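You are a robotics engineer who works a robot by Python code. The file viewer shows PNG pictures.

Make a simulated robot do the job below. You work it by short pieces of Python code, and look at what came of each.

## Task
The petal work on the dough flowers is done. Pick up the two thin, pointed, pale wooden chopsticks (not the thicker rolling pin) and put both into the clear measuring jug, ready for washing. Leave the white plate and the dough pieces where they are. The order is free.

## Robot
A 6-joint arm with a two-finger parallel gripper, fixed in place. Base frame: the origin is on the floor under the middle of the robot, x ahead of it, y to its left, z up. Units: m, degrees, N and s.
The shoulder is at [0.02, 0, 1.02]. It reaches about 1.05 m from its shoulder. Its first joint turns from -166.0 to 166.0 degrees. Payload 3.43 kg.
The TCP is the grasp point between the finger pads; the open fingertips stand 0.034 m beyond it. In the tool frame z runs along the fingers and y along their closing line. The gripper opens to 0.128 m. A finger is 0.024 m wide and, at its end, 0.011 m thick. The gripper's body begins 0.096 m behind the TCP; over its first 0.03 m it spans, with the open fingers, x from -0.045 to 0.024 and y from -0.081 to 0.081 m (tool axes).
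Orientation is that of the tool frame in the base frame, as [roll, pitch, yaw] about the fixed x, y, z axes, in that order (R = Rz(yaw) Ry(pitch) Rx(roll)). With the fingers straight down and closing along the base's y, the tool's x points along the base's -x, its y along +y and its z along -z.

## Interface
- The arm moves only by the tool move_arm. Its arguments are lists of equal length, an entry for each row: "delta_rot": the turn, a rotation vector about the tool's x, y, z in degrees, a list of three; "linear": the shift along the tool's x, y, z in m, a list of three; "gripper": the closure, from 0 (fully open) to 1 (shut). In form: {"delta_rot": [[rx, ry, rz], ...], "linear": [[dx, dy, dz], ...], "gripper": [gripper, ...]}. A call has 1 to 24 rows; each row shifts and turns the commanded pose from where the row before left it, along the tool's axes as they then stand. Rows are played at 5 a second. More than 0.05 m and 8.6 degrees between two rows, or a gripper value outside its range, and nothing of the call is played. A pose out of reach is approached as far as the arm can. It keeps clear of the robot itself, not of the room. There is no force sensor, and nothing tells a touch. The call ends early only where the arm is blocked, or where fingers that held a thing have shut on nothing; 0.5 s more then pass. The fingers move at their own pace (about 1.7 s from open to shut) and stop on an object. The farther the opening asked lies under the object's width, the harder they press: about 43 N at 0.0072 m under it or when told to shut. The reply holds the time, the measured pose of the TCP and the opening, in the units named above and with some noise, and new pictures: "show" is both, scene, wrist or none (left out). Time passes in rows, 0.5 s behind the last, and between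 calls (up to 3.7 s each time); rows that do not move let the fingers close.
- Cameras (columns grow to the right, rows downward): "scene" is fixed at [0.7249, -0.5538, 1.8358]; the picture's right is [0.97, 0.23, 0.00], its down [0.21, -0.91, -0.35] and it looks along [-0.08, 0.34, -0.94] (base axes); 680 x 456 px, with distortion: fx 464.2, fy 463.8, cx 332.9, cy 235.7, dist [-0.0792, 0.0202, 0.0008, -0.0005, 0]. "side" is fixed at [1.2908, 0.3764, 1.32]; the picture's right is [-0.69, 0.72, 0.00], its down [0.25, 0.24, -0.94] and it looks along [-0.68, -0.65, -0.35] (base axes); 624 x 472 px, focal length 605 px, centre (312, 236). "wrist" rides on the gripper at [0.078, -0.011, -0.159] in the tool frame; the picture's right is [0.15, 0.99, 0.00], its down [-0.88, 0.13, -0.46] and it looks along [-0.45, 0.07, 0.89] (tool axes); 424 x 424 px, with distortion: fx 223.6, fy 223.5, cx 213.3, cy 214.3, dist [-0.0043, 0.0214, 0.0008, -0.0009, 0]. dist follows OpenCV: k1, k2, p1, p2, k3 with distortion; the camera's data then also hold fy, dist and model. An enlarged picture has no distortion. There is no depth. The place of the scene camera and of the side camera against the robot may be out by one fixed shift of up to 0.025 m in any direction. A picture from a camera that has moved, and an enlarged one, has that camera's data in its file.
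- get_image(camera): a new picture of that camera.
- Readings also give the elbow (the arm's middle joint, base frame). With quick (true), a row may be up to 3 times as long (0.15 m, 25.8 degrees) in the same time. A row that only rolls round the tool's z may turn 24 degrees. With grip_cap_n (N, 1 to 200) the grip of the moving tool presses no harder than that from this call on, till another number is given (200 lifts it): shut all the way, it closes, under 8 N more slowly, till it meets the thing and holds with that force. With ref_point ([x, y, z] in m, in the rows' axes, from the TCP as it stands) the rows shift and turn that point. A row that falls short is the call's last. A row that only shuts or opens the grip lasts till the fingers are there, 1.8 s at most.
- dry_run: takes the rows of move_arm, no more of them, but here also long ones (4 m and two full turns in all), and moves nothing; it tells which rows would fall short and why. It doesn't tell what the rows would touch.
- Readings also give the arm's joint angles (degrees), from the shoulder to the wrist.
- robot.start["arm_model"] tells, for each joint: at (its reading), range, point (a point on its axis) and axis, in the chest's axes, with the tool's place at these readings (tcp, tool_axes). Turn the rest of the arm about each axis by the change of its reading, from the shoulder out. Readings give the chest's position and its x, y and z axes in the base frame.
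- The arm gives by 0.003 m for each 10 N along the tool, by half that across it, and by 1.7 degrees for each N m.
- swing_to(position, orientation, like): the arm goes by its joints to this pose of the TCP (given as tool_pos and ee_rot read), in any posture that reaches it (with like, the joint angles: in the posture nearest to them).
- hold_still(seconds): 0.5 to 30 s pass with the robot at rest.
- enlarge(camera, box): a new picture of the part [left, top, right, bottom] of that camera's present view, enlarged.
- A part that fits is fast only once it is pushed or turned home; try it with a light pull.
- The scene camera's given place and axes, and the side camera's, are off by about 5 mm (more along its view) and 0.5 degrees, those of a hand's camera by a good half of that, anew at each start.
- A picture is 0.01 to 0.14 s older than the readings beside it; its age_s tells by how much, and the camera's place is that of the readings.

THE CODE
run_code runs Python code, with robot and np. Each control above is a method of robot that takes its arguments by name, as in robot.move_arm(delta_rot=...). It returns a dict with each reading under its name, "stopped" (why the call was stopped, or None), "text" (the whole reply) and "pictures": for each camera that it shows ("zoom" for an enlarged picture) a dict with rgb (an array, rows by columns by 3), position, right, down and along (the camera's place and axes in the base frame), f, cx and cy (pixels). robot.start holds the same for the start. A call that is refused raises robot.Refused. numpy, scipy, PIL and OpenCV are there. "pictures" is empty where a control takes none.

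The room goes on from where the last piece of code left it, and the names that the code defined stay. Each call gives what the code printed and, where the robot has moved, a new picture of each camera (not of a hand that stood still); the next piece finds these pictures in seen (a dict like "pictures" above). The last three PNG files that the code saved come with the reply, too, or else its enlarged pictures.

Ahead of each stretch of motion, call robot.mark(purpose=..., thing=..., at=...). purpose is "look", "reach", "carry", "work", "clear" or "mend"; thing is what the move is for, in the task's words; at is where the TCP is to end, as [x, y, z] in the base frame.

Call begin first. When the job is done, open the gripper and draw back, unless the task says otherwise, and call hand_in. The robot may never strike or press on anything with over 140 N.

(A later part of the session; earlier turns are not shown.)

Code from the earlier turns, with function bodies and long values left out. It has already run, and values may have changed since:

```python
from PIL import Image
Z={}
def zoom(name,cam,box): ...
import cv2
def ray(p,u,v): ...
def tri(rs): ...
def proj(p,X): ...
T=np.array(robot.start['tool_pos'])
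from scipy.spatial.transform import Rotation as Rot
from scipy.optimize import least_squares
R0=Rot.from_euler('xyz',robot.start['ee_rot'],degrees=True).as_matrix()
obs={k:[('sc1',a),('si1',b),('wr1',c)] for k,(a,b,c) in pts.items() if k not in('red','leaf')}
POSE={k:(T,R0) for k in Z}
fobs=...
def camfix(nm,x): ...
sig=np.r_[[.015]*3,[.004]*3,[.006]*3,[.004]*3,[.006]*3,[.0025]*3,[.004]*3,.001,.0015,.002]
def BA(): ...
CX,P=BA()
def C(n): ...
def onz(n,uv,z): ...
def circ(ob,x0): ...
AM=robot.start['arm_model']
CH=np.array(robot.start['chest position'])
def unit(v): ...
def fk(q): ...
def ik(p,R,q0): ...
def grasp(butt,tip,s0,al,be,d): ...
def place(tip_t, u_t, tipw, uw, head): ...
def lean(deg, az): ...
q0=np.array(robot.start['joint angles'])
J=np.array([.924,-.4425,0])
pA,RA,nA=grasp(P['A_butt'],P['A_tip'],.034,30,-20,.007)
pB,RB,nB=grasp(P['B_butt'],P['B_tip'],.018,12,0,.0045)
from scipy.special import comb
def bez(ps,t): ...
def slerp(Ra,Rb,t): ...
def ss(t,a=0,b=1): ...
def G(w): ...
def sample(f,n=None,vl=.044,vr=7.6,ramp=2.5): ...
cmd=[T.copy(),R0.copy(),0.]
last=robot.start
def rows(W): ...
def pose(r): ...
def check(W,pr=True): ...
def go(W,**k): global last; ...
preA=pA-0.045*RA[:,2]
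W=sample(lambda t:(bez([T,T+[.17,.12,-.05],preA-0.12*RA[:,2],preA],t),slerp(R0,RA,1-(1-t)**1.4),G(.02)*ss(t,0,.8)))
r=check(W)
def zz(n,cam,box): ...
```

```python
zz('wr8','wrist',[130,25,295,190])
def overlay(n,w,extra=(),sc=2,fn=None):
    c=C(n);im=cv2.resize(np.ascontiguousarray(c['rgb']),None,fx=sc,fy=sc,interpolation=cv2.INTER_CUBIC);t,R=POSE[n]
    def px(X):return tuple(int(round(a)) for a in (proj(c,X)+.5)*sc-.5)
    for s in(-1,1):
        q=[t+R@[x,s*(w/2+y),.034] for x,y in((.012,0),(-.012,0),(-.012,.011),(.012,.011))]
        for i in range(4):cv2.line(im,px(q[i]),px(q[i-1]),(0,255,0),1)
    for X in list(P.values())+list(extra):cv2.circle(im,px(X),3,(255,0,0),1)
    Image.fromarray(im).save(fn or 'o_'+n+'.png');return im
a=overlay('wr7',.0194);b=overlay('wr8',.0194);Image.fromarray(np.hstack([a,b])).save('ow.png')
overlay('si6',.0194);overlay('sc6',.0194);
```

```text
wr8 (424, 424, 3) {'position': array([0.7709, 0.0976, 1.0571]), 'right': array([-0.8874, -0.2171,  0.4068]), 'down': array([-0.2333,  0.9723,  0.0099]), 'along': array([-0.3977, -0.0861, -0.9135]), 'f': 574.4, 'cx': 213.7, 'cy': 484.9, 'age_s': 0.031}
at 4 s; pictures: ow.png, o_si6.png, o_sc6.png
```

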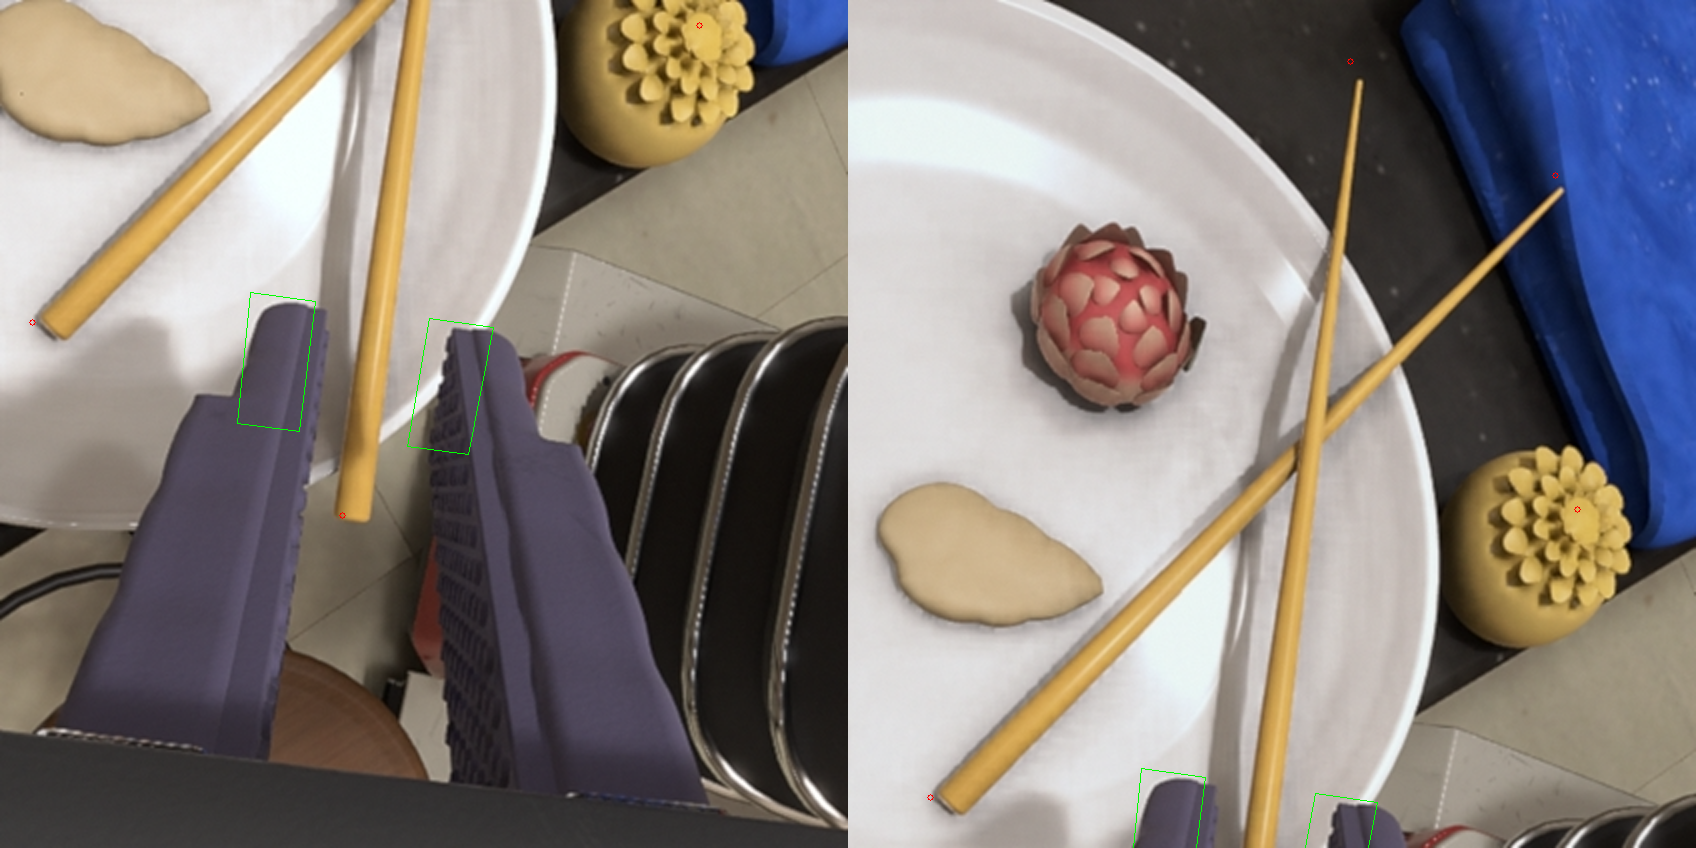

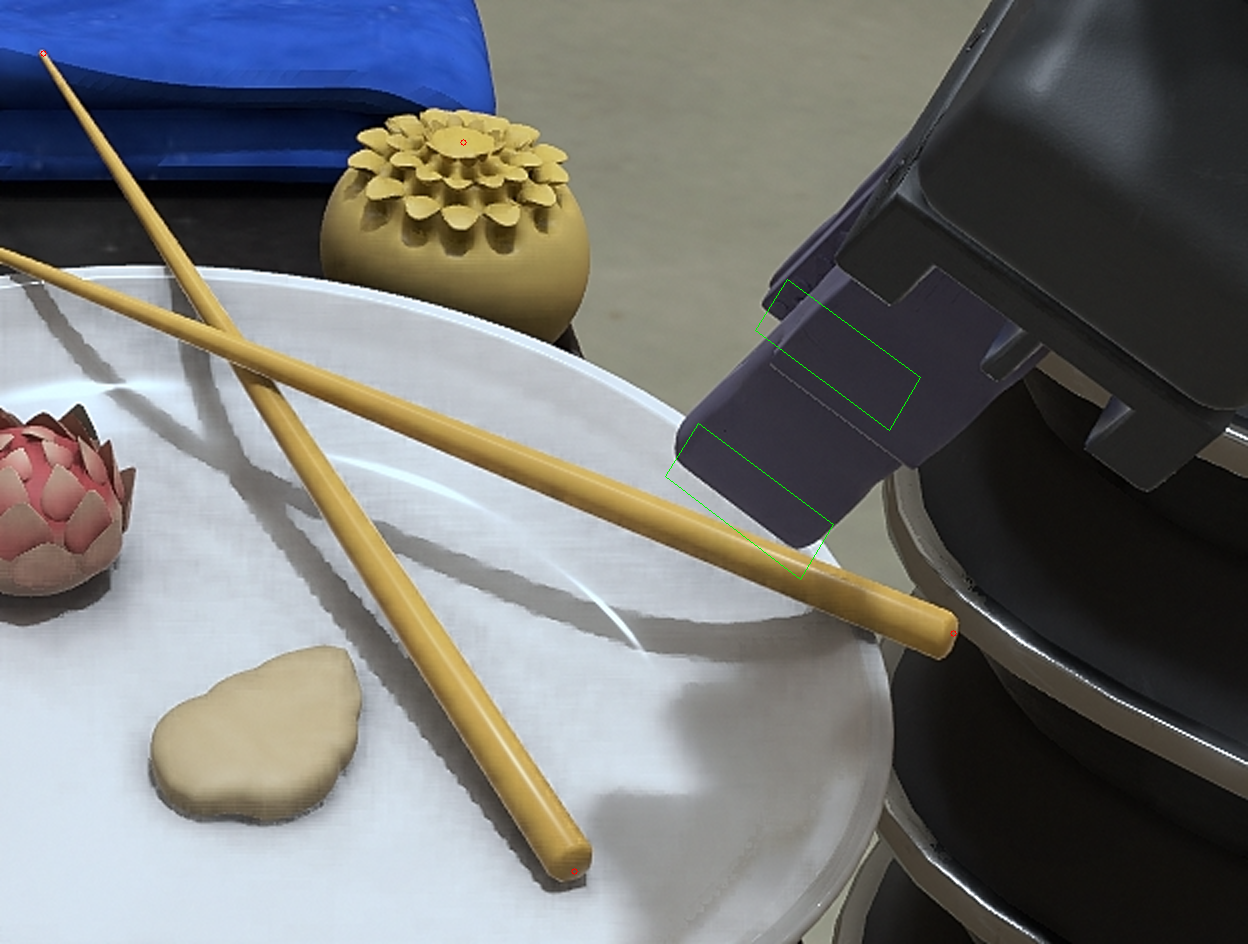

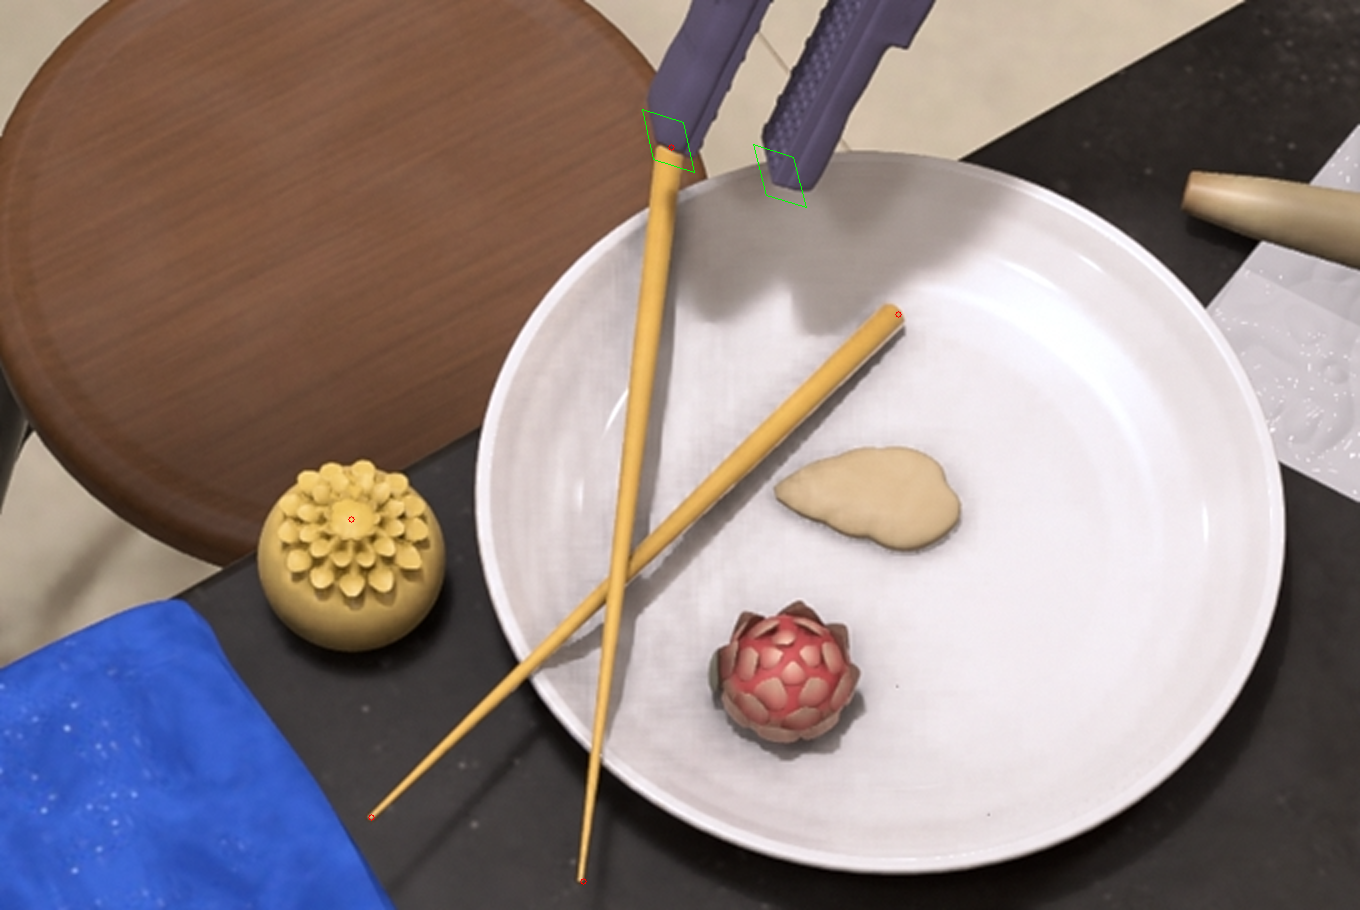

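```python
for n in('wr1','wr7'):
    t,R=POSE[n];c=Z[n];print(R.T@(c['position']-t),R.T@c['right'],R.T@c['down'],R.T@c['along'])
zz('wr9','wrist',[178,165,250,237]);zz('sc7','scene',[340,105,400,175]);zz('si7','side',[420,355,500,430])
```

```text
[ 0.0786 -0.0128 -0.1583] [0.1461 0.9892 0.001 ] [-0.8804  0.1306 -0.4559] [-0.4511  0.0657  0.89  ]
[ 0.0782 -0.0099 -0.1594] [ 0.1468  0.9892 -0.0006] [-0.8801  0.1303 -0.4564] [-0.4514  0.0675  0.8898]
wr9 (424, 424, 3) {'position': array([0.7709, 0.0976, 1.0571]), 'right': array([-0.8874, -0.2171,  0.4068]), 'down': array([-0.2333,  0.9723,  0.0099]), 'along': array([-0.3977, -0.0861, -0.9135]), 'f': 1315.5, 'cx': 207.6, 'cy': 290.4, 'age_s': 0.031}
sc7 (455, 680, 3) {'position': array([ 0.7249, -0.5538,  1.8358]), 'right': array([0.974 , 0.2266, 0.    ]), 'down': array([ 0.2121, -0.9115, -0.3525]), 'along': array([-0.0799,  0.3433, -0.9358]), 'f': 2971.8, 'cx': 100.5, 'cy': 844.9, 'age_s': 0.036}
si7 (472, 624, 3) {'position': array([1.2908, 0.3764, 1.32  ]), 'right': array([-0.6909,  0.7229,  0.    ]), 'down': array([ 0.2545,  0.2432, -0.936 ]), 'along': array([-0.6767, -0.6467, -0.352 ]), 'f': 3809.3, 'cx': -619.4, 'cy': -748.9, 'age_s': 0.035}
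at 4 s; pictures: wr9.png, sc7.png, si7.png
```

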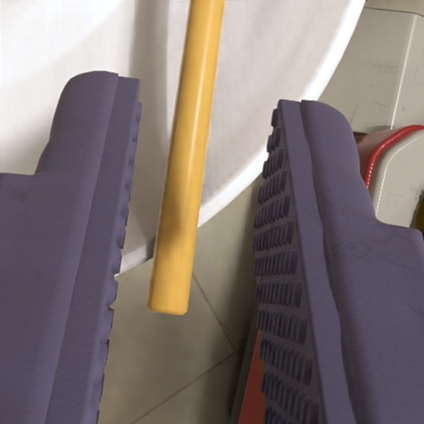

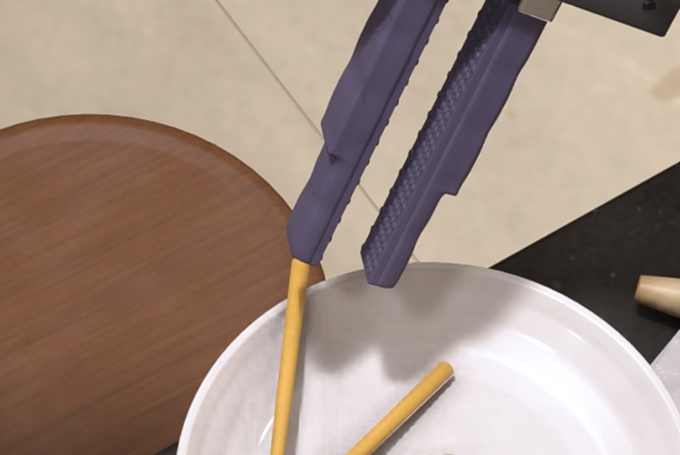

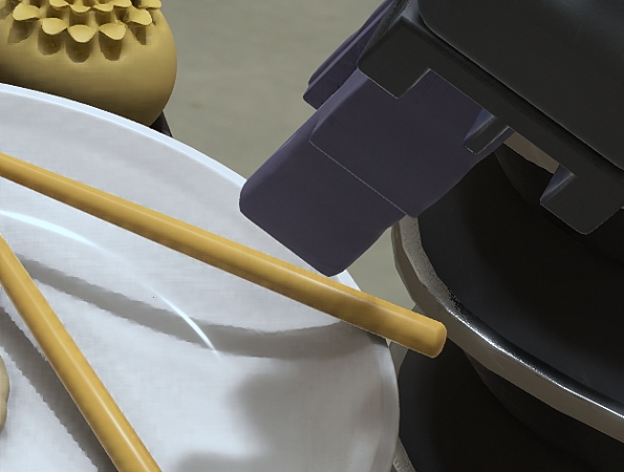

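```python
MR=Rot.from_matrix(np.array([[.1465,.9892,.0002],[-.8802,.1304,-.4562],[-.4513,.0666,.8899]]).T).as_matrix();MP=np.array([.078,-.011,-.159])
STOP={n:0 for n in Z}
for n in('si6','sc6','wr7','wr8','wr9','sc7','si7'):STOP[n]=1
ST=[(T,R0,.1279),(*pose(last),.0197)]
obs['A_butt'].append(('wr9',(168,311)));obs['A_tip'].append(('wr8',(255.5,40)));obs['B_tip'].append(('wr8',(357.5,94)));obs['B_butt'].append(('wr7',(25,163)));obs['yel'].append(('wr8',(366.5,262)))
fobs+=[('wr9',(140,79),1,-1,0),('wr9',(279,99),1,1,0),('sc7',(368,283),1,-1,0),('sc7',(361,249),-1,-1,0),('sc7',(319,266),1,1,0),('si7',(304,97),1,1,0)]
def spose(i,x):
    t,R,w=ST[i];v=x[24+6*i:30+6*i] if len(x)>=30+6*i else np.zeros(6)
    return t+v[:3],Rot.from_rotvec(v[3:]).as_matrix()@R,w
def camfix(nm,x):
    p=dict(Z[nm]);c=nm[:2]
    if c=='wr':
        t,R,w=spose(STOP[nm],x);M=R@Rot.from_rotvec(x[18:21]).as_matrix()@MR
        p['position']=t+R@(MP+x[15:18]);p['right'],p['down'],p['along']=M.T;return p
    if c=='sc': dp=x[0:3]+x[3:6];dR=Rot.from_rotvec(x[6:9]).as_matrix()
    else: dp=x[0:3]+x[9:12];dR=Rot.from_rotvec(x[12:15]).as_matrix()
    p['position']=p['position']+dp
    for a in('right','down','along'):p[a]=dR@p[a]
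    return p
def BA():
    keys=list(obs);sg=np.r_[sig,([.0007]*3+[.0015]*3)*len(ST)];N=len(sg)
    X0=np.concatenate([tri([ray(Z[n],*uv) for n,uv in obs[k]])[0] for k in keys])
    def res(v,show=False):
        x=v[:N];r=[x/sg];cs={n:camfix(n,x) for n in Z}
        for i,k in enumerate(keys):
            X=v[N+3*i:N+3+3*i]
            for n,uv in obs[k]:
                e=proj(cs[n],X)-uv;r.append(e/1.5)
                if show:print(k,n,e.round(1),end='; ')
            if show:print(X)
        for n,uv,sx,sy,o in fobs:
            t,R,w=spose(STOP[n],x);X=t+R@[sx*(.012+x[21]),sy*(w/2+x[22]),.034+x[23]]
            e=proj(cs[n],X)-uv;r.append(e/2)
            if show:print(n,e.round(1),end='; ')
        return np.concatenate(r)
    s=least_squares(res,np.r_[np.zeros(N),X0],x_scale=0.01);res(s.x,True)
    print(s.x[:N].reshape(-1,3),s.cost)
    return s.x[:N],{k:s.x[N+3*i:N+3+3*i] for i,k in enumerate(keys)}
CX,P=BA()
print('plate',*circ([('sc1',[(380,70),(201,220),(571,245),(390,401),(520,127),(270,360)]),('si1',[(37,268),(100,168),(230,131),(400,158),(533,310),(470,405),(320,442)])],[.73,0,.82,.1]))
t,R,w=spose(1,CX);print(t,cmd[0]);
for k in('A_butt','A_tip'):print(k,R.T@(P[k]-t))
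```

```text
A_butt sc1 [0.6 0.8]; A_butt si1 [-0.4 -0.3]; A_butt wr1 [-0.2 -0.1]; A_butt wr9 [0.2 0.5]; [0.678  0.0835 0.8275]
A_tip sc1 [0.6 0.2]; A_tip si1 [ 0.2 -0.1]; A_tip wr1 [ 0.4 -0.7]; A_tip wr8 [ 0.1 -0.3]; [ 0.6982 -0.1205  0.8262]
B_butt sc1 [0.6 0.4]; B_butt si1 [ 0.3 -0.7]; B_butt wr1 [-1.6 -0.5]; B_butt wr7 [-0.4  1. ]; [0.7436 0.06   0.8085]
B_tip sc1 [ 0.4 -0.4]; B_tip si1 [-0.7 -0.6]; B_tip wr1 [ 0.2 -0.9]; B_tip wr8 [-0.2  0.2]; [ 0.6454 -0.1186  0.8326]
yel sc1 [-0.2  0. ]; yel si1 [0.5 1.2]; yel wr1 [0.7 0.2]; yel wr8 [ 0.7 -1.2]; [ 0.623  -0.0427  0.8354]
speck sc4 [ 0.3 -0.5]; speck si4 [-0.3 -0. ]; speck wr6 [-0.2 -0.7]; [ 0.4815 -0.238   0.799 ]
timer sc4 [-0.8  0.1]; timer si4 [0.6 0.6]; timer wr6 [-0.6  1.3]; [ 0.4024 -0.3617  0.8586]
c1 sc4 [-0.2 -0.6]; c1 si4 [-0.3  0.2]; c1 wr6 [-0.4 -0.1]; [ 0.6222 -0.253   0.8155]
c2 sc4 [-0.5 -0.4]; c2 si4 [-0.5  0.2]; c2 wr6 [0.1 0.3]; [ 0.5893 -0.2521  0.8219]
wr4 [ 0.5 -0.1]; wr4 [ 0.6 -0.7]; wr5 [-0.1 -0.4]; wr5 [-1.  1.]; si3 [ 0.7 -0.3]; si3 [-0.3 -0.4]; si3 [-0.2 -0.2]; sc3 [-0.5  0.2]; sc3 [-0.3  0.9]; sc3 [0.1 0.4]; wr9 [-0.4  0.2]; wr9 [0.7 0.2]; sc7 [ 0.9 -1.1]; sc7 [0.1 0.8]; sc7 [-1.8 -0.5]; si7 [0.3 0.4]; [[ 0.0158  0.0048  0.0024]
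 [-0.0015 -0.0007 -0.0001]
 [ 0.0039 -0.0028 -0.002 ]
 [ 0.0026  0.001   0.0002]
 [ 0.0022 -0.0034  0.0013]
 [-0.0048  0.0025  0.0014]
 [ 0.0056  0.0075  0.0014]
 [-0.0002  0.0008 -0.0006]
 [-0.0001 -0.0001 -0.0005]
 [-0.0011  0.0012 -0.0002]
 [ 0.0001  0.0001  0.0005]
 [-0.      0.0002  0.0004]] 14.360688803337123
plate [ 0.7492 -0.0012  0.8227  0.1012] [ 0.4  0.8  1.2  0.7  1.1  0.8 -0.  -1.2 -1.4 -1.1  1.  -1.4 -1.6]
[0.7025 0.0802 0.8944] [0.7021 0.081  0.8949]
A_butt [-0.04   -0.0003  0.059 ]
A_tip [ 0.1376 -0.0005  0.1613]
at 4 s; pictures: none, as the robot has not moved
```

```python
pA,RA,nA=grasp(P['A_butt'],P['A_tip'],.034,30,-20,.007);print(pA,RA.T@(pA-cmd[0]))
p0,Rs,g0=cmd
W=sample(lambda t:(bez([p0,pA-.018*RA[:,2],pA],t),slerp(Rs,RA,t),g0),n=5)
W+=[(pA,RA,g0),(pA,RA,1.0)]
robot.mark(purpose='reach',thing='top chopstick',at=pA.tolist())
go(W,grip_cap_n=18)
def newstop():ST.append((*pose(last),last['opening']))
def zz(n,cam,box):
    p=robot.enlarge(camera=cam,box=box)['pictures']['zoom'];Z[n]=p;Image.fromarray(p['rgb']).save(n+'.png');POSE[n]=pose(last);STOP[n]=len(ST)-1
newstop();zz('si8','side',[385,345,500,445]);zz('sc8','scene',[330,130,400,222]);zz('wr10','wrist',[160,130,270,250])
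```

```text
[0.6904 0.057  0.8541] [-0.0016 -0.0007  0.0488]
time_s: 7.7
tool_pos: [0.6917, 0.0565, 0.8548]
ee_rot: [157.1, -27.4, -73.3]
opening: 0.0054
joint angles: [-14.3, 61.6, 0.0, 50.3, -26.2, 92.3, -82.0]
elbow: [0.3787, 0.0924, 1.176]
joints allow a turn about the tool's z of: [250.0, -90.0]
chest position: [-0.0001, -0.0005, 1.0183]
chest axes: [[1.0, 0.0001, -0.0005], [-0.0001, 1.0, 0.0], [0.0005, 0.0, 1.0]]
stopped None err [ 0.0013 -0.0005  0.0007] [ 0.1867  0.2309 -0.1918]
at 8 s; pictures: scene, wrist, side, si8.png, sc8.png, wr10.png
```

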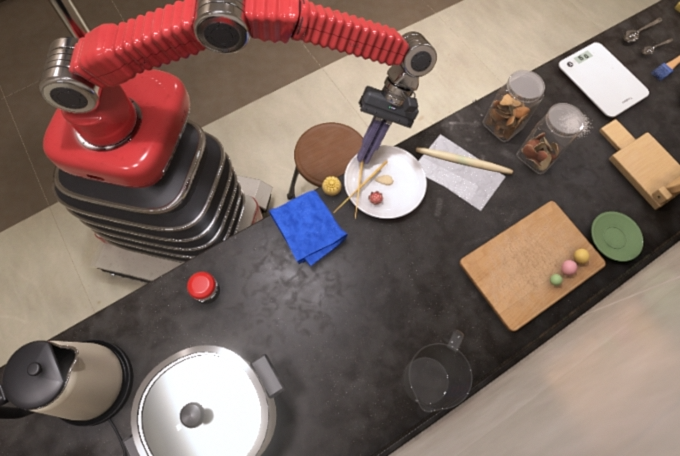

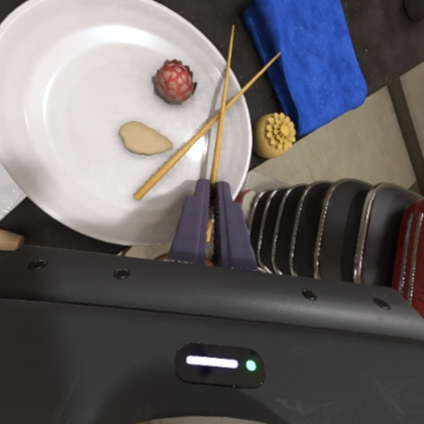

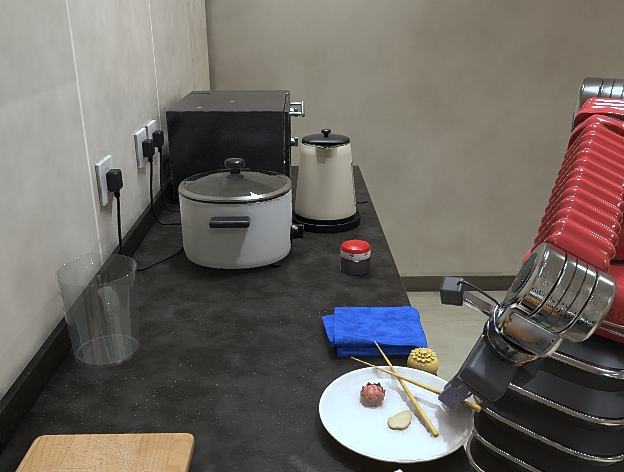

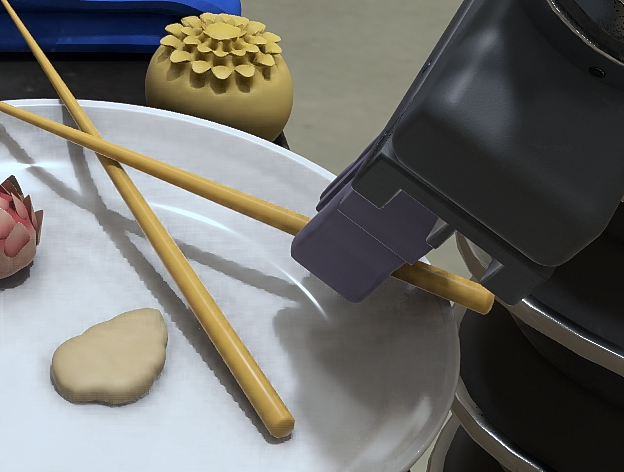

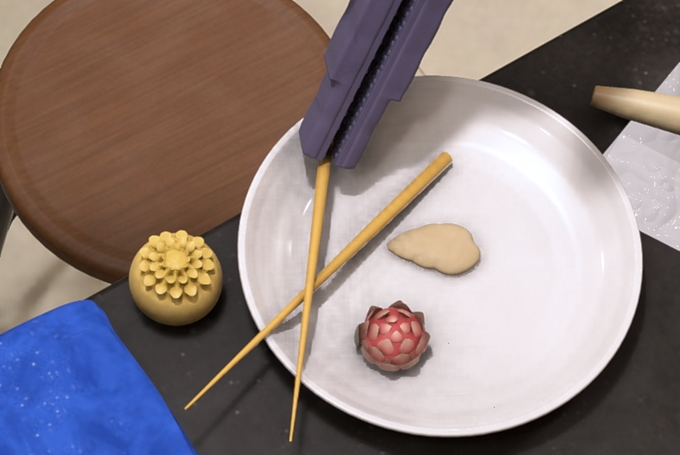

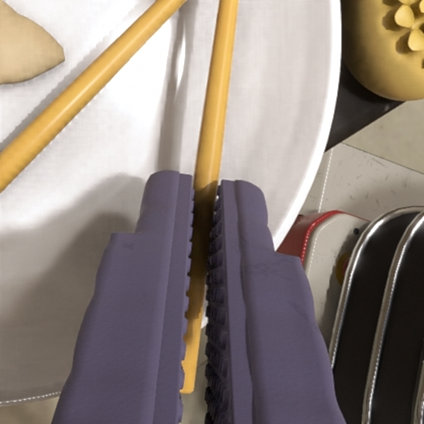

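```python
rimobs=[('sc2',[(320,104),(250,127),(207,185),(197,240),(483,265),(468,195),(430,143),(465,340),(430,378)]),('si2',[(166,128),(200,158),(280,166),(360,151),(410,127),(433,98),(400,69)])]
botobs=[('sc2',[(270,167),(330,187),(374,265),(361,330),(300,374),(232,361)]),('si2',[(236,390),(260,351),(300,331),(360,323),(420,335),(440,362),(400,405),(320,425),(260,417)])]
rim=circ(rimobs,[.93,-.44,.95,.06])[0];bot=circ(botobs,[.93,-.44,.8,.05])[0];print(rim,bot)
J=np.r_[rim[:2],0]
tt=RA.T@(P['A_tip']-pA);ut=RA.T@unit(P['A_tip']-P['A_butt'])
pE,RE=place(tt,ut,J+[-.005,0,rim[2]+.018],lean(13,120),-5)
up=np.array([0,0,1.])
W=sample(lambda t:(bez([pA,pA+.2*up,np.array([.80,-.26,1.21]),pE],t),slerp(RA,RE,ss(t,.04,1.08)/ss(1,.04,1.08)),1.0))
check(W)
for a,B,g in W:x=a+B@tt;print(x,round(np.linalg.norm((x-J)[:2]),3))
```

```text
[ 0.9245 -0.4445  0.9453  0.0602] [ 0.9242 -0.4441  0.8037  0.0484]
[0.69  0.057 0.863] [-14.  61.   0.  50. -26.  93. -82.] 0.0 0.008 0.0 1.0
[0.691 0.054 0.888] [-14.  60.   0.  49. -26.  94. -83.] 0.0 0.025 0.1 1.0
[0.695 0.042 0.928] [-13.  57.   0.  48. -26.  96. -84.] 0.0 0.042 2.7 1.0
[0.702 0.024 0.966] [-11.  53.   0.  48. -24.  96. -83.] 0.0 0.042 5.8 1.0
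[0.71  0.002 0.997] [ -8.  50.   0.  48. -21.  94. -82.] 0.0 0.039 7.3 1.0
[ 0.717 -0.019  1.021] [ -5.  47.   0.  49. -18.  91. -80.] 0.0 0.033 7.3 1.0
[ 0.725 -0.041  1.041] [ -2.  45.   0.  49. -15.  88. -77.] 0.0 0.03 7.3 1.0
[ 0.733 -0.062  1.059] [  1.  43.   0.  50. -12.  85. -75.] 0.0 0.028 7.3 1.0
[ 0.74  -0.083  1.074] [  3.  41.   0.  51.  -9.  81. -73.] 0.0 0.027 7.3 1.0
[ 0.748 -0.104  1.088] [  6.  39.   0.  52.  -6.  77. -72.] 0.0 0.027 7.3 1.0
[ 0.756 -0.126  1.1  ] [  9.  38.   0.  54.  -2.  73. -70.] 0.0 0.026 7.3 1.0
[ 0.764 -0.147  1.111] [ 12.  36.   0.  55.   1.  68. -68.] 0.0 0.026 7.3 1.0
[ 0.773 -0.169  1.121] [ 14.  35.   0.  56.   5.  63. -67.] 0.0 0.026 7.3 1.0
[ 0.781 -0.192  1.13 ] [ 17.  35.   0.  58.   9.  58. -66.] 0.0 0.026 7.3 1.0
[ 0.79  -0.215  1.137] [ 19.  34.   0.  59.  13.  53. -65.] 0.0 0.026 7.3 1.0
[ 0.799 -0.238  1.144] [ 21.  34.   0.  60.  18.  48. -65.] 0.0 0.026 7.3 1.0
[ 0.809 -0.263  1.148] [ 23.  35.   0.  61.  23.  43. -65.] 0.0 0.027 7.3 1.0
[ 0.819 -0.288  1.152] [ 25.  36.   0.  61.  29.  38. -65.] 0.0 0.028 7.3 1.0
[ 0.83  -0.315  1.153] [ 26.  37.   0.  61.  35.  34. -67.] 0.0 0.029 7.3 1.0
[ 0.843 -0.345  1.151] [ 28.  40.   0.  60.  43.  29. -69.] 0.0 0.032 7.3 1.0
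[ 0.858 -0.379  1.144] [ 30.  43.   0.  57.  51.  25. -72.] 0.0 0.038 7.3 1.0
[ 0.868 -0.401  1.136] [ 30.  47.   0.  54.  56.  24. -74.] 0.0 0.025 3.7 1.0
[ 0.871 -0.408  1.133] [ 31.  48.   0.  52.  57.  24. -74.] 0.0 0.008 1.0 1.0
23 every row is in reach
[ 0.6983 -0.1207  0.8346] 0.395
[ 0.6991 -0.1235  0.8597] 0.392
[ 0.6993 -0.1346  0.8967] 0.383
[ 0.6983 -0.1517  0.9264] 0.37
[ 0.6973 -0.1704  0.9472] 0.356
[ 0.6975 -0.1875  0.9604] 0.343
[ 0.6989 -0.2032  0.9693] 0.33
[ 0.7019 -0.2179  0.9754] 0.318
[ 0.7065 -0.2317  0.9794] 0.305
[ 0.7127 -0.2448  0.9819] 0.291
[ 0.7207 -0.2575  0.9834] 0.277
[ 0.7304 -0.2698  0.9842] 0.261
[ 0.7419 -0.2822  0.9845] 0.244
[ 0.7552 -0.2947  0.9846] 0.226
[ 0.7702 -0.3076  0.9845] 0.206
[ 0.7869 -0.3213  0.9844] 0.185
[ 0.8053 -0.3361  0.9842] 0.161
[ 0.8253 -0.3524  0.9837] 0.135
[ 0.8472 -0.3708  0.9826] 0.107
[ 0.8711 -0.3924  0.9801] 0.075
[ 0.8982 -0.4196  0.9737] 0.036
[ 0.9145 -0.4383  0.9664] 0.012
[ 0.9195 -0.4445  0.9633] 0.005
at 8 s; pictures: scene, wrist, side
```

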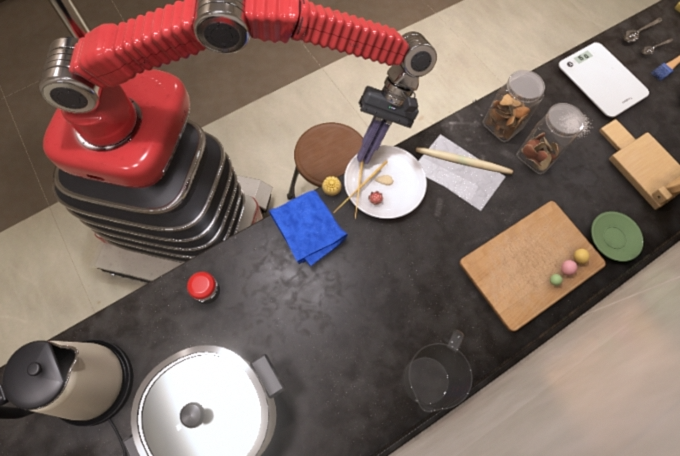

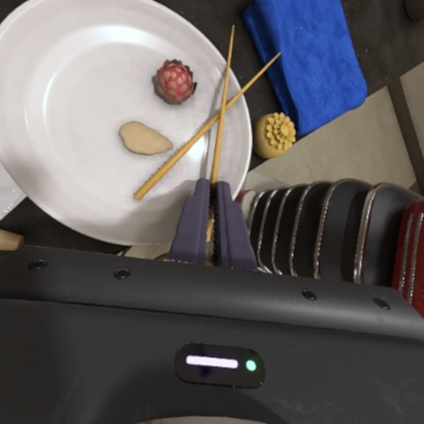

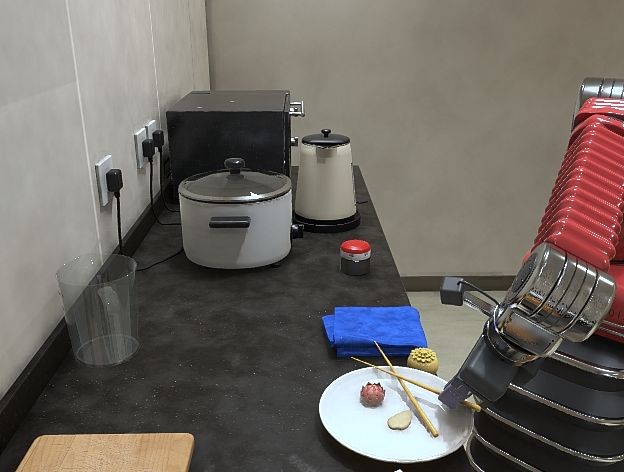

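```python
pF,RF=place(tt,ut,J+[0,0,bot[2]+.002],lean(11,75),-5)
robot.mark(purpose='carry',thing='top chopstick',at=pF.tolist())
go(W);newstop()
zz('si9','side',[20,90,230,380]);zz('sc9','scene',[370,270,500,420]);zz('sc10','scene',[330,138,400,222])
```

```text
time_s: 11.6
tool_pos: [0.8111, -0.2673, 1.1496]
ee_rot: [-151.7, 38.1, -140.3]
opening: 0.0001
joint angles: [23.3, 34.7, 0.0, 61.0, 23.3, 42.8, -64.1]
elbow: [0.2579, -0.1019, 1.3249]
joints allow a turn about the tool's z of: [230.0, -100.0]
chest position: [-0.0003, -0.0005, 1.0183]
chest axes: [[1.0, 0.0, -0.0004], [0.0, 1.0, 0.0], [0.0004, 0.0, 1.0]]
stopped in row 18: the held thing left the tool; the commanded pose is now the measured one
stopped stopped in row 18: the held thing left the tool; the commanded pose is now the measured one err [-0.0602  0.1408  0.0169] [-14.4615  23.0054  18.5941]
at 12 s; pictures: scene, wrist, side, si9.png, sc9.png, sc10.png
```

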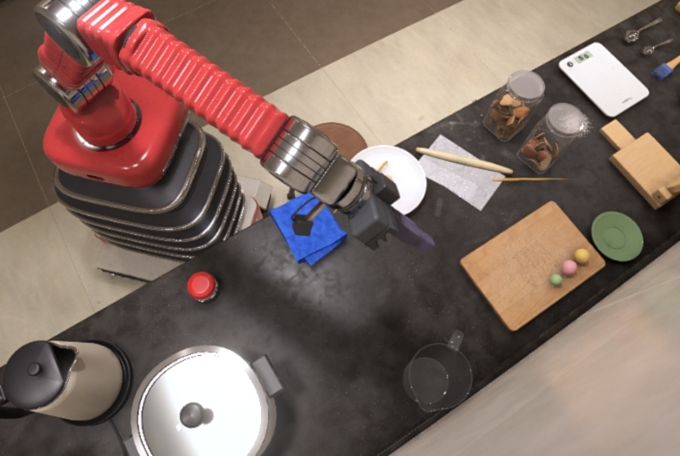

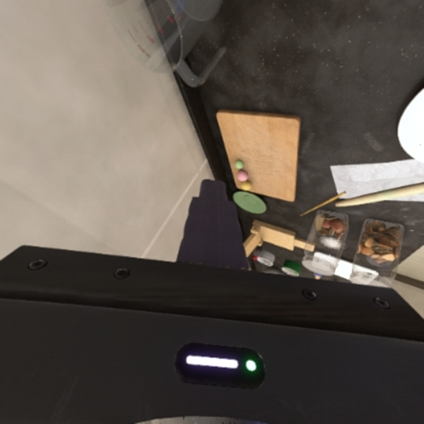

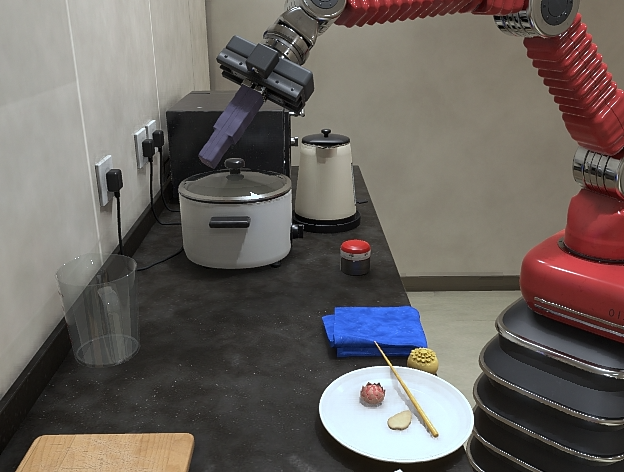

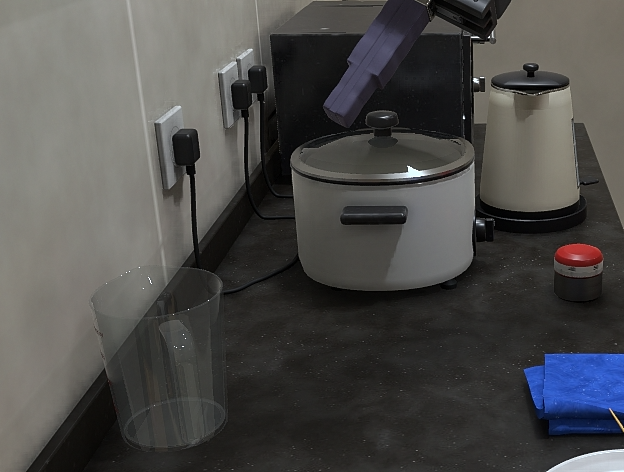

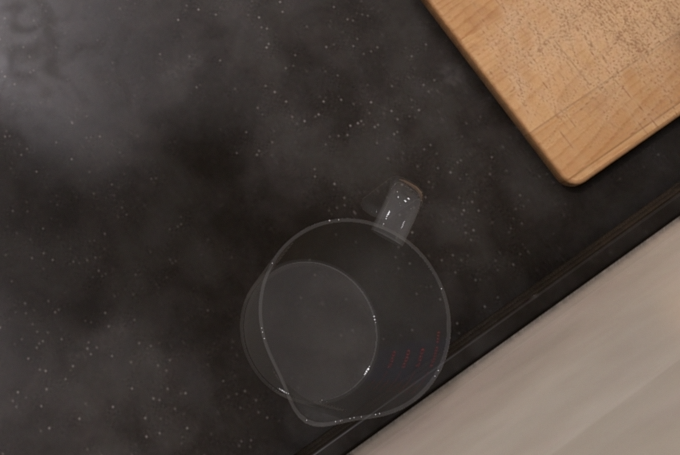

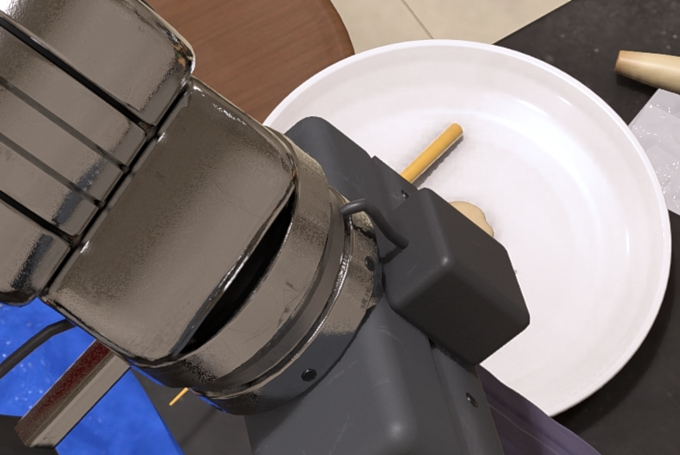

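```python
cmd[:]=[*pose(last),1.0]
r=robot.get_image(camera='scene');print(r['text'])
zz('sc11','scene',[470,140,590,220]);zz('wr11','wrist',[285,160,375,250]);zz('sc12','scene',[400,60,680,340])
```

```text
taken
at 12 s; pictures: sc11.png, wr11.png, sc12.png
```

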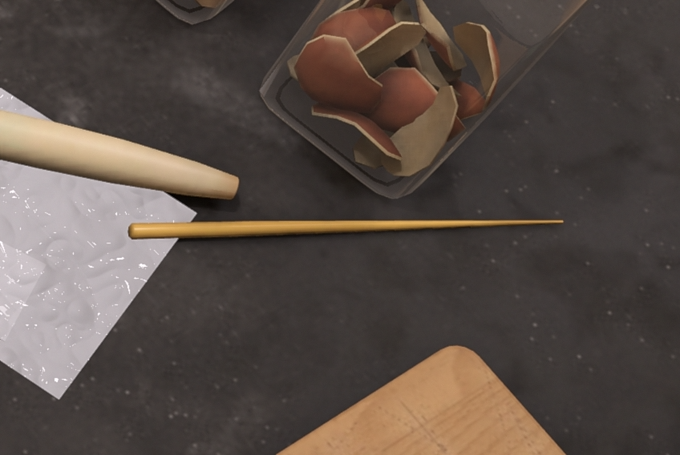

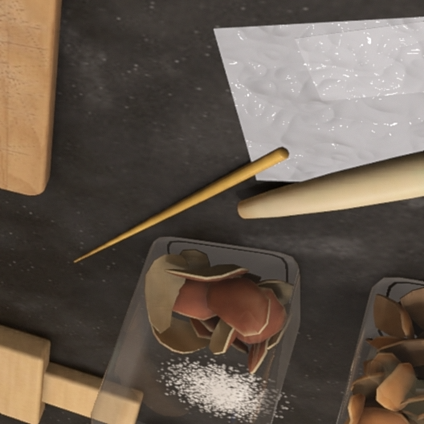

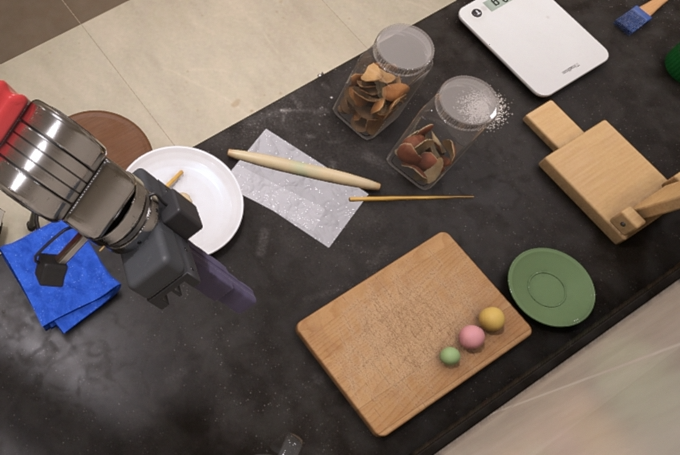

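```python
Q={}
for k,a,b in(('butt',(130,231.5),(287,153)),('tip',(563.5,221.5),(74,261.5)),('pin',(236,187),(239,210)),('paper1',(196,213),(256.5,180)),('paper2',(59,399),(214.5,28.5))):
    X,e=tri([ray(C('sc11'),*a),ray(C('wr11'),*b)]);Q[k]=X;print(k,X,e,onz('sc11',a,.803),np.linalg.norm(X-[.02,0,1.02]))
print(np.linalg.norm(Q['butt']-Q['tip']))
print('pin other',onz('sc12',(229,153),.81),'jar corners',onz('sc11',(262,95),.80),onz('sc11',(393,198),.80),'board',onz('sc11',(457,347),.815),onz('sc12',(297,327),.815))
for q in([0,80,0,2,0,0,0],[0,80,0,2,0,5,0],[0,80,0,2,0,-5,0],[0,80,0,5,0,0,0]):
    p,R=fk(q);print(p,np.linalg.norm(p-[.02,0,1.02]),np.linalg.norm(p+.034*R[:,2]-[.02,0,1.02]))
a=robot.start['pictures']['scene']['rgb'];b=seen['scene']['rgb']
Image.fromarray(cv2.resize(np.hstack([a[50:330,400:680],b[50:330,400:680]]),None,fx=3,fy=3,interpolation=cv2.INTER_CUBIC)).save('cmp.png')
```

```text
butt [1.0159 0.0738 0.8044] [0.0003, 0.0003] [1.0163 0.0742 0.803 ] 1.0216076128252385
tip [1.2136 0.1257 0.8019] [0.0003, 0.0003] [1.213  0.1254 0.803 ] 1.2198294449910687
pin [1.0594 0.1006 0.814 ] [0.0013, 0.0013] [1.0624 0.109  0.803 ] 1.0643364839479796
paper1 [1.0459 0.0912 0.8019] [0.0004, 0.0004] [1.0454 0.0909 0.803 ] 1.052729019784493
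paper2 [ 0.9944 -0.0176  0.8006] [0.0003, 0.0003] [ 0.9938 -0.0184  0.803 ] 0.9989821503634533
0.20444071331375954
pin other [0.8121 0.1113 0.81  ] jar corners [1.071  0.1636 0.8   ] [1.1357 0.1217 0.8   ] board [1.1633 0.0418 0.815 ] [ 0.9592 -0.1651  0.815 ]
[ 1.0591 -0.0005  1.1802] 1.0513704913836746 1.0853676550530709
[ 1.0612 -0.0005  1.1584] 1.05035220631402 1.084248003768711
[ 1.0551 -0.0005  1.2017] 1.0509341455065693 1.0848873275342534
[ 1.0651 -0.0005  1.1465] 1.0526805019778815 1.0866626097929692
at 12 s; pictures: cmp.png
```

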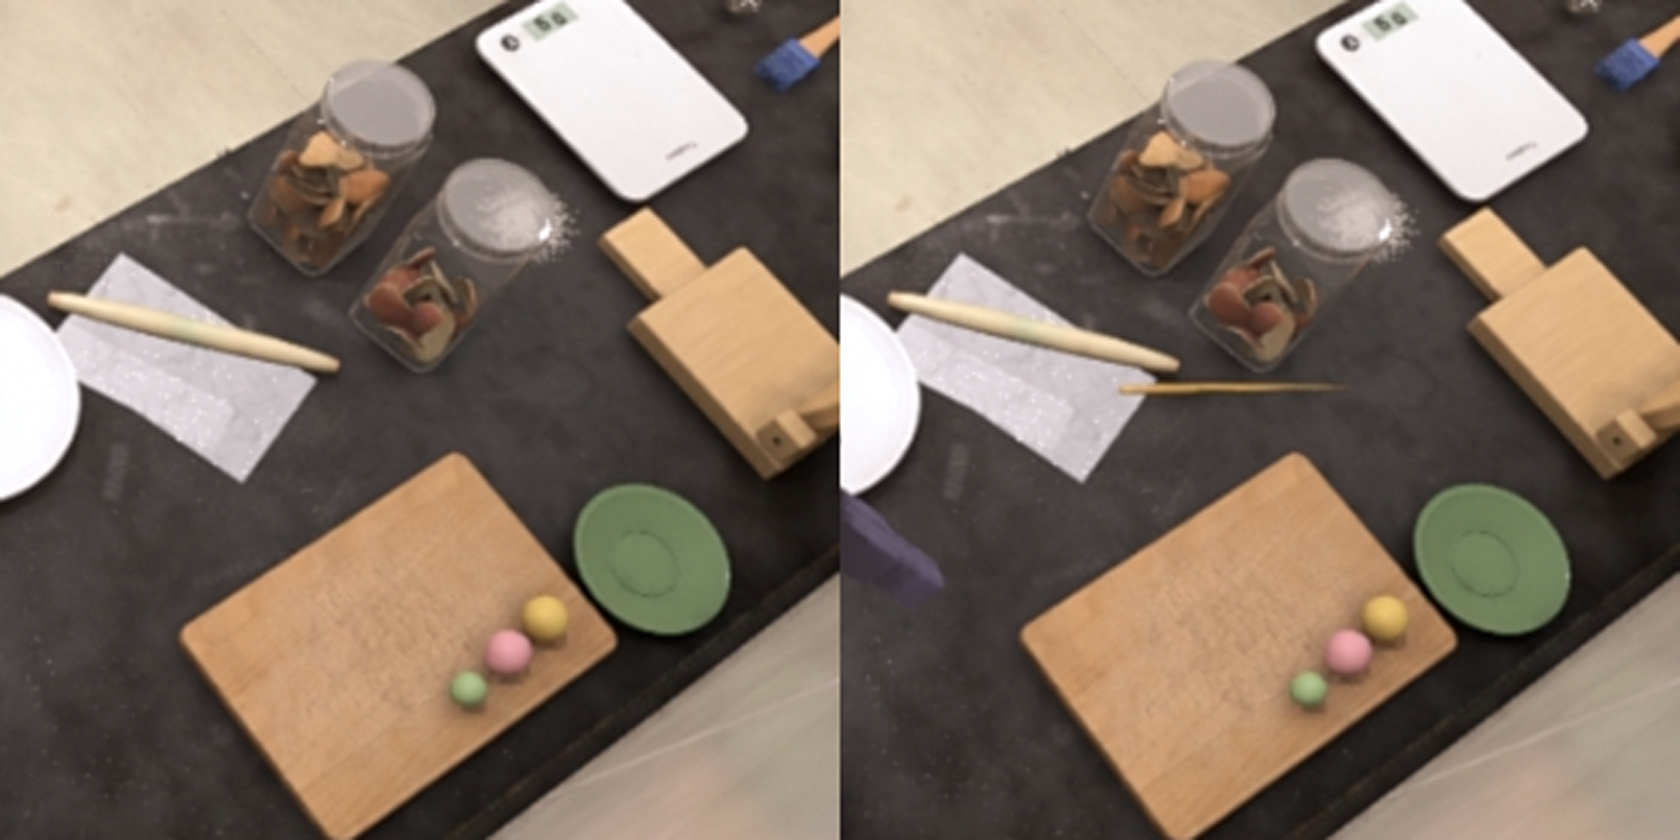

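```python
zz('si12','side',[310,325,500,472])
pB,RB,nB=grasp(P['B_butt'],P['B_tip'],.058,0,0,.008);print(pB,RB)
def boxes(n,t,R,w,fn,sc=2):
    c=C(n);im=cv2.resize(np.ascontiguousarray(c['rgb']),None,fx=sc,fy=sc,interpolation=cv2.INTER_CUBIC)
    def px(X):return tuple(int(round(a)) for a in (proj(c,X)+.5)*sc-.5)
    for s in(-1,1):
        q=[t+R@[x,s*(w/2+y),.034] for x,y in((.012,0),(-.012,0),(-.012,.011),(.012,.011))]
        for i in range(4):cv2.line(im,px(q[i]),px(q[i-1]),(0,200,0),1)
    for X in (P['B_butt'],P['B_tip']):cv2.circle(im,px(X),3,(255,0,0),1)
    Image.fromarray(im).save(fn)
boxes('wr8',pB,RB,.018,'b1.png');boxes('si12',pB,RB,.018,'b2.png')
p0,Rs,g0=cmd
preB=pB-.03*RB[:,2]
W=sample(lambda t:(bez([p0,preB-.13*RB[:,2],preB],t),slerp(Rs,RB,1-(1-t)**1.6),G(.018)))[:-1]
W+=[(pB-d*RB[:,2],RB,G(.018)) for d in(.022,.011,.004,0)]
check(W);
```

```text
[0.7116 0.0017 0.8426] [[-0.4785 -0.8763 -0.0565]
 [-0.8702  0.4819 -0.1027]
 [ 0.1172 -0.     -0.9931]]
[ 0.809 -0.261  1.146] [ 23.  35.   0.  61.  22.  43. -64.] 0.0 0.008 1.1 0.86
[ 0.803 -0.24   1.135] [ 21.  34.   0.  63.  20.  44. -63.] 0.0 0.024 3.4 0.86
[ 0.792 -0.207  1.117] [ 18.  33.   0.  65.  15.  47. -61.] 0.0 0.04 5.8 0.86
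[ 0.781 -0.174  1.097] [ 16.  33.   0.  67.  11.  50. -60.] 0.0 0.04 5.9 0.86
[ 0.771 -0.142  1.076] [ 13.  33.   0.  68.   8.  53. -58.] 0.0 0.04 6.0 0.86
[ 0.76  -0.111  1.054] [ 10.  34.   0.  68.   5.  56. -57.] 0.0 0.04 6.1 0.86
[ 0.75  -0.081  1.03 ] [  7.  35.   0.  68.   2.  59. -56.] 0.0 0.04 6.1 0.86
[ 0.74  -0.054  1.003] [  4.  37.   0.  68.  -1.  63. -55.] 0.0 0.04 6.2 0.86
[ 0.731 -0.029  0.974] [  1.  40.   0.  67.  -3.  66. -55.] 0.0 0.04 6.2 0.86
[ 0.723 -0.008  0.941] [ -1.  43.   0.  66.  -4.  69. -55.] 0.0 0.04 5.9 0.86
[0.716 0.004 0.904] [ -2.  47.   0.  65.  -6.  70. -56.] 0.0 0.04 4.9 0.86
[0.714 0.005 0.88 ] [ -3.  48.   0.  65.  -6.  70. -56.] 0.0 0.024 1.8 0.86
[0.713 0.004 0.864] [ -2.  49.   0.  66.  -6.  68. -56.] 0.0 0.016 0.2 0.86
[0.712 0.003 0.853] [ -2.  50.   0.  67.  -6.  67. -56.] 0.0 0.011 0.0 0.86
[0.712 0.002 0.847] [ -2.  50.   0.  67.  -6.  66. -56.] 0.0 0.007 0.0 0.86
[0.712 0.002 0.843] [ -2.  50.   0.  67.  -6.  66. -56.] 0.0 0.004 0.0 0.86
16 every row is in reach
at 12 s; pictures: scene, wrist, side, si12.png, b1.png, b2.png
```

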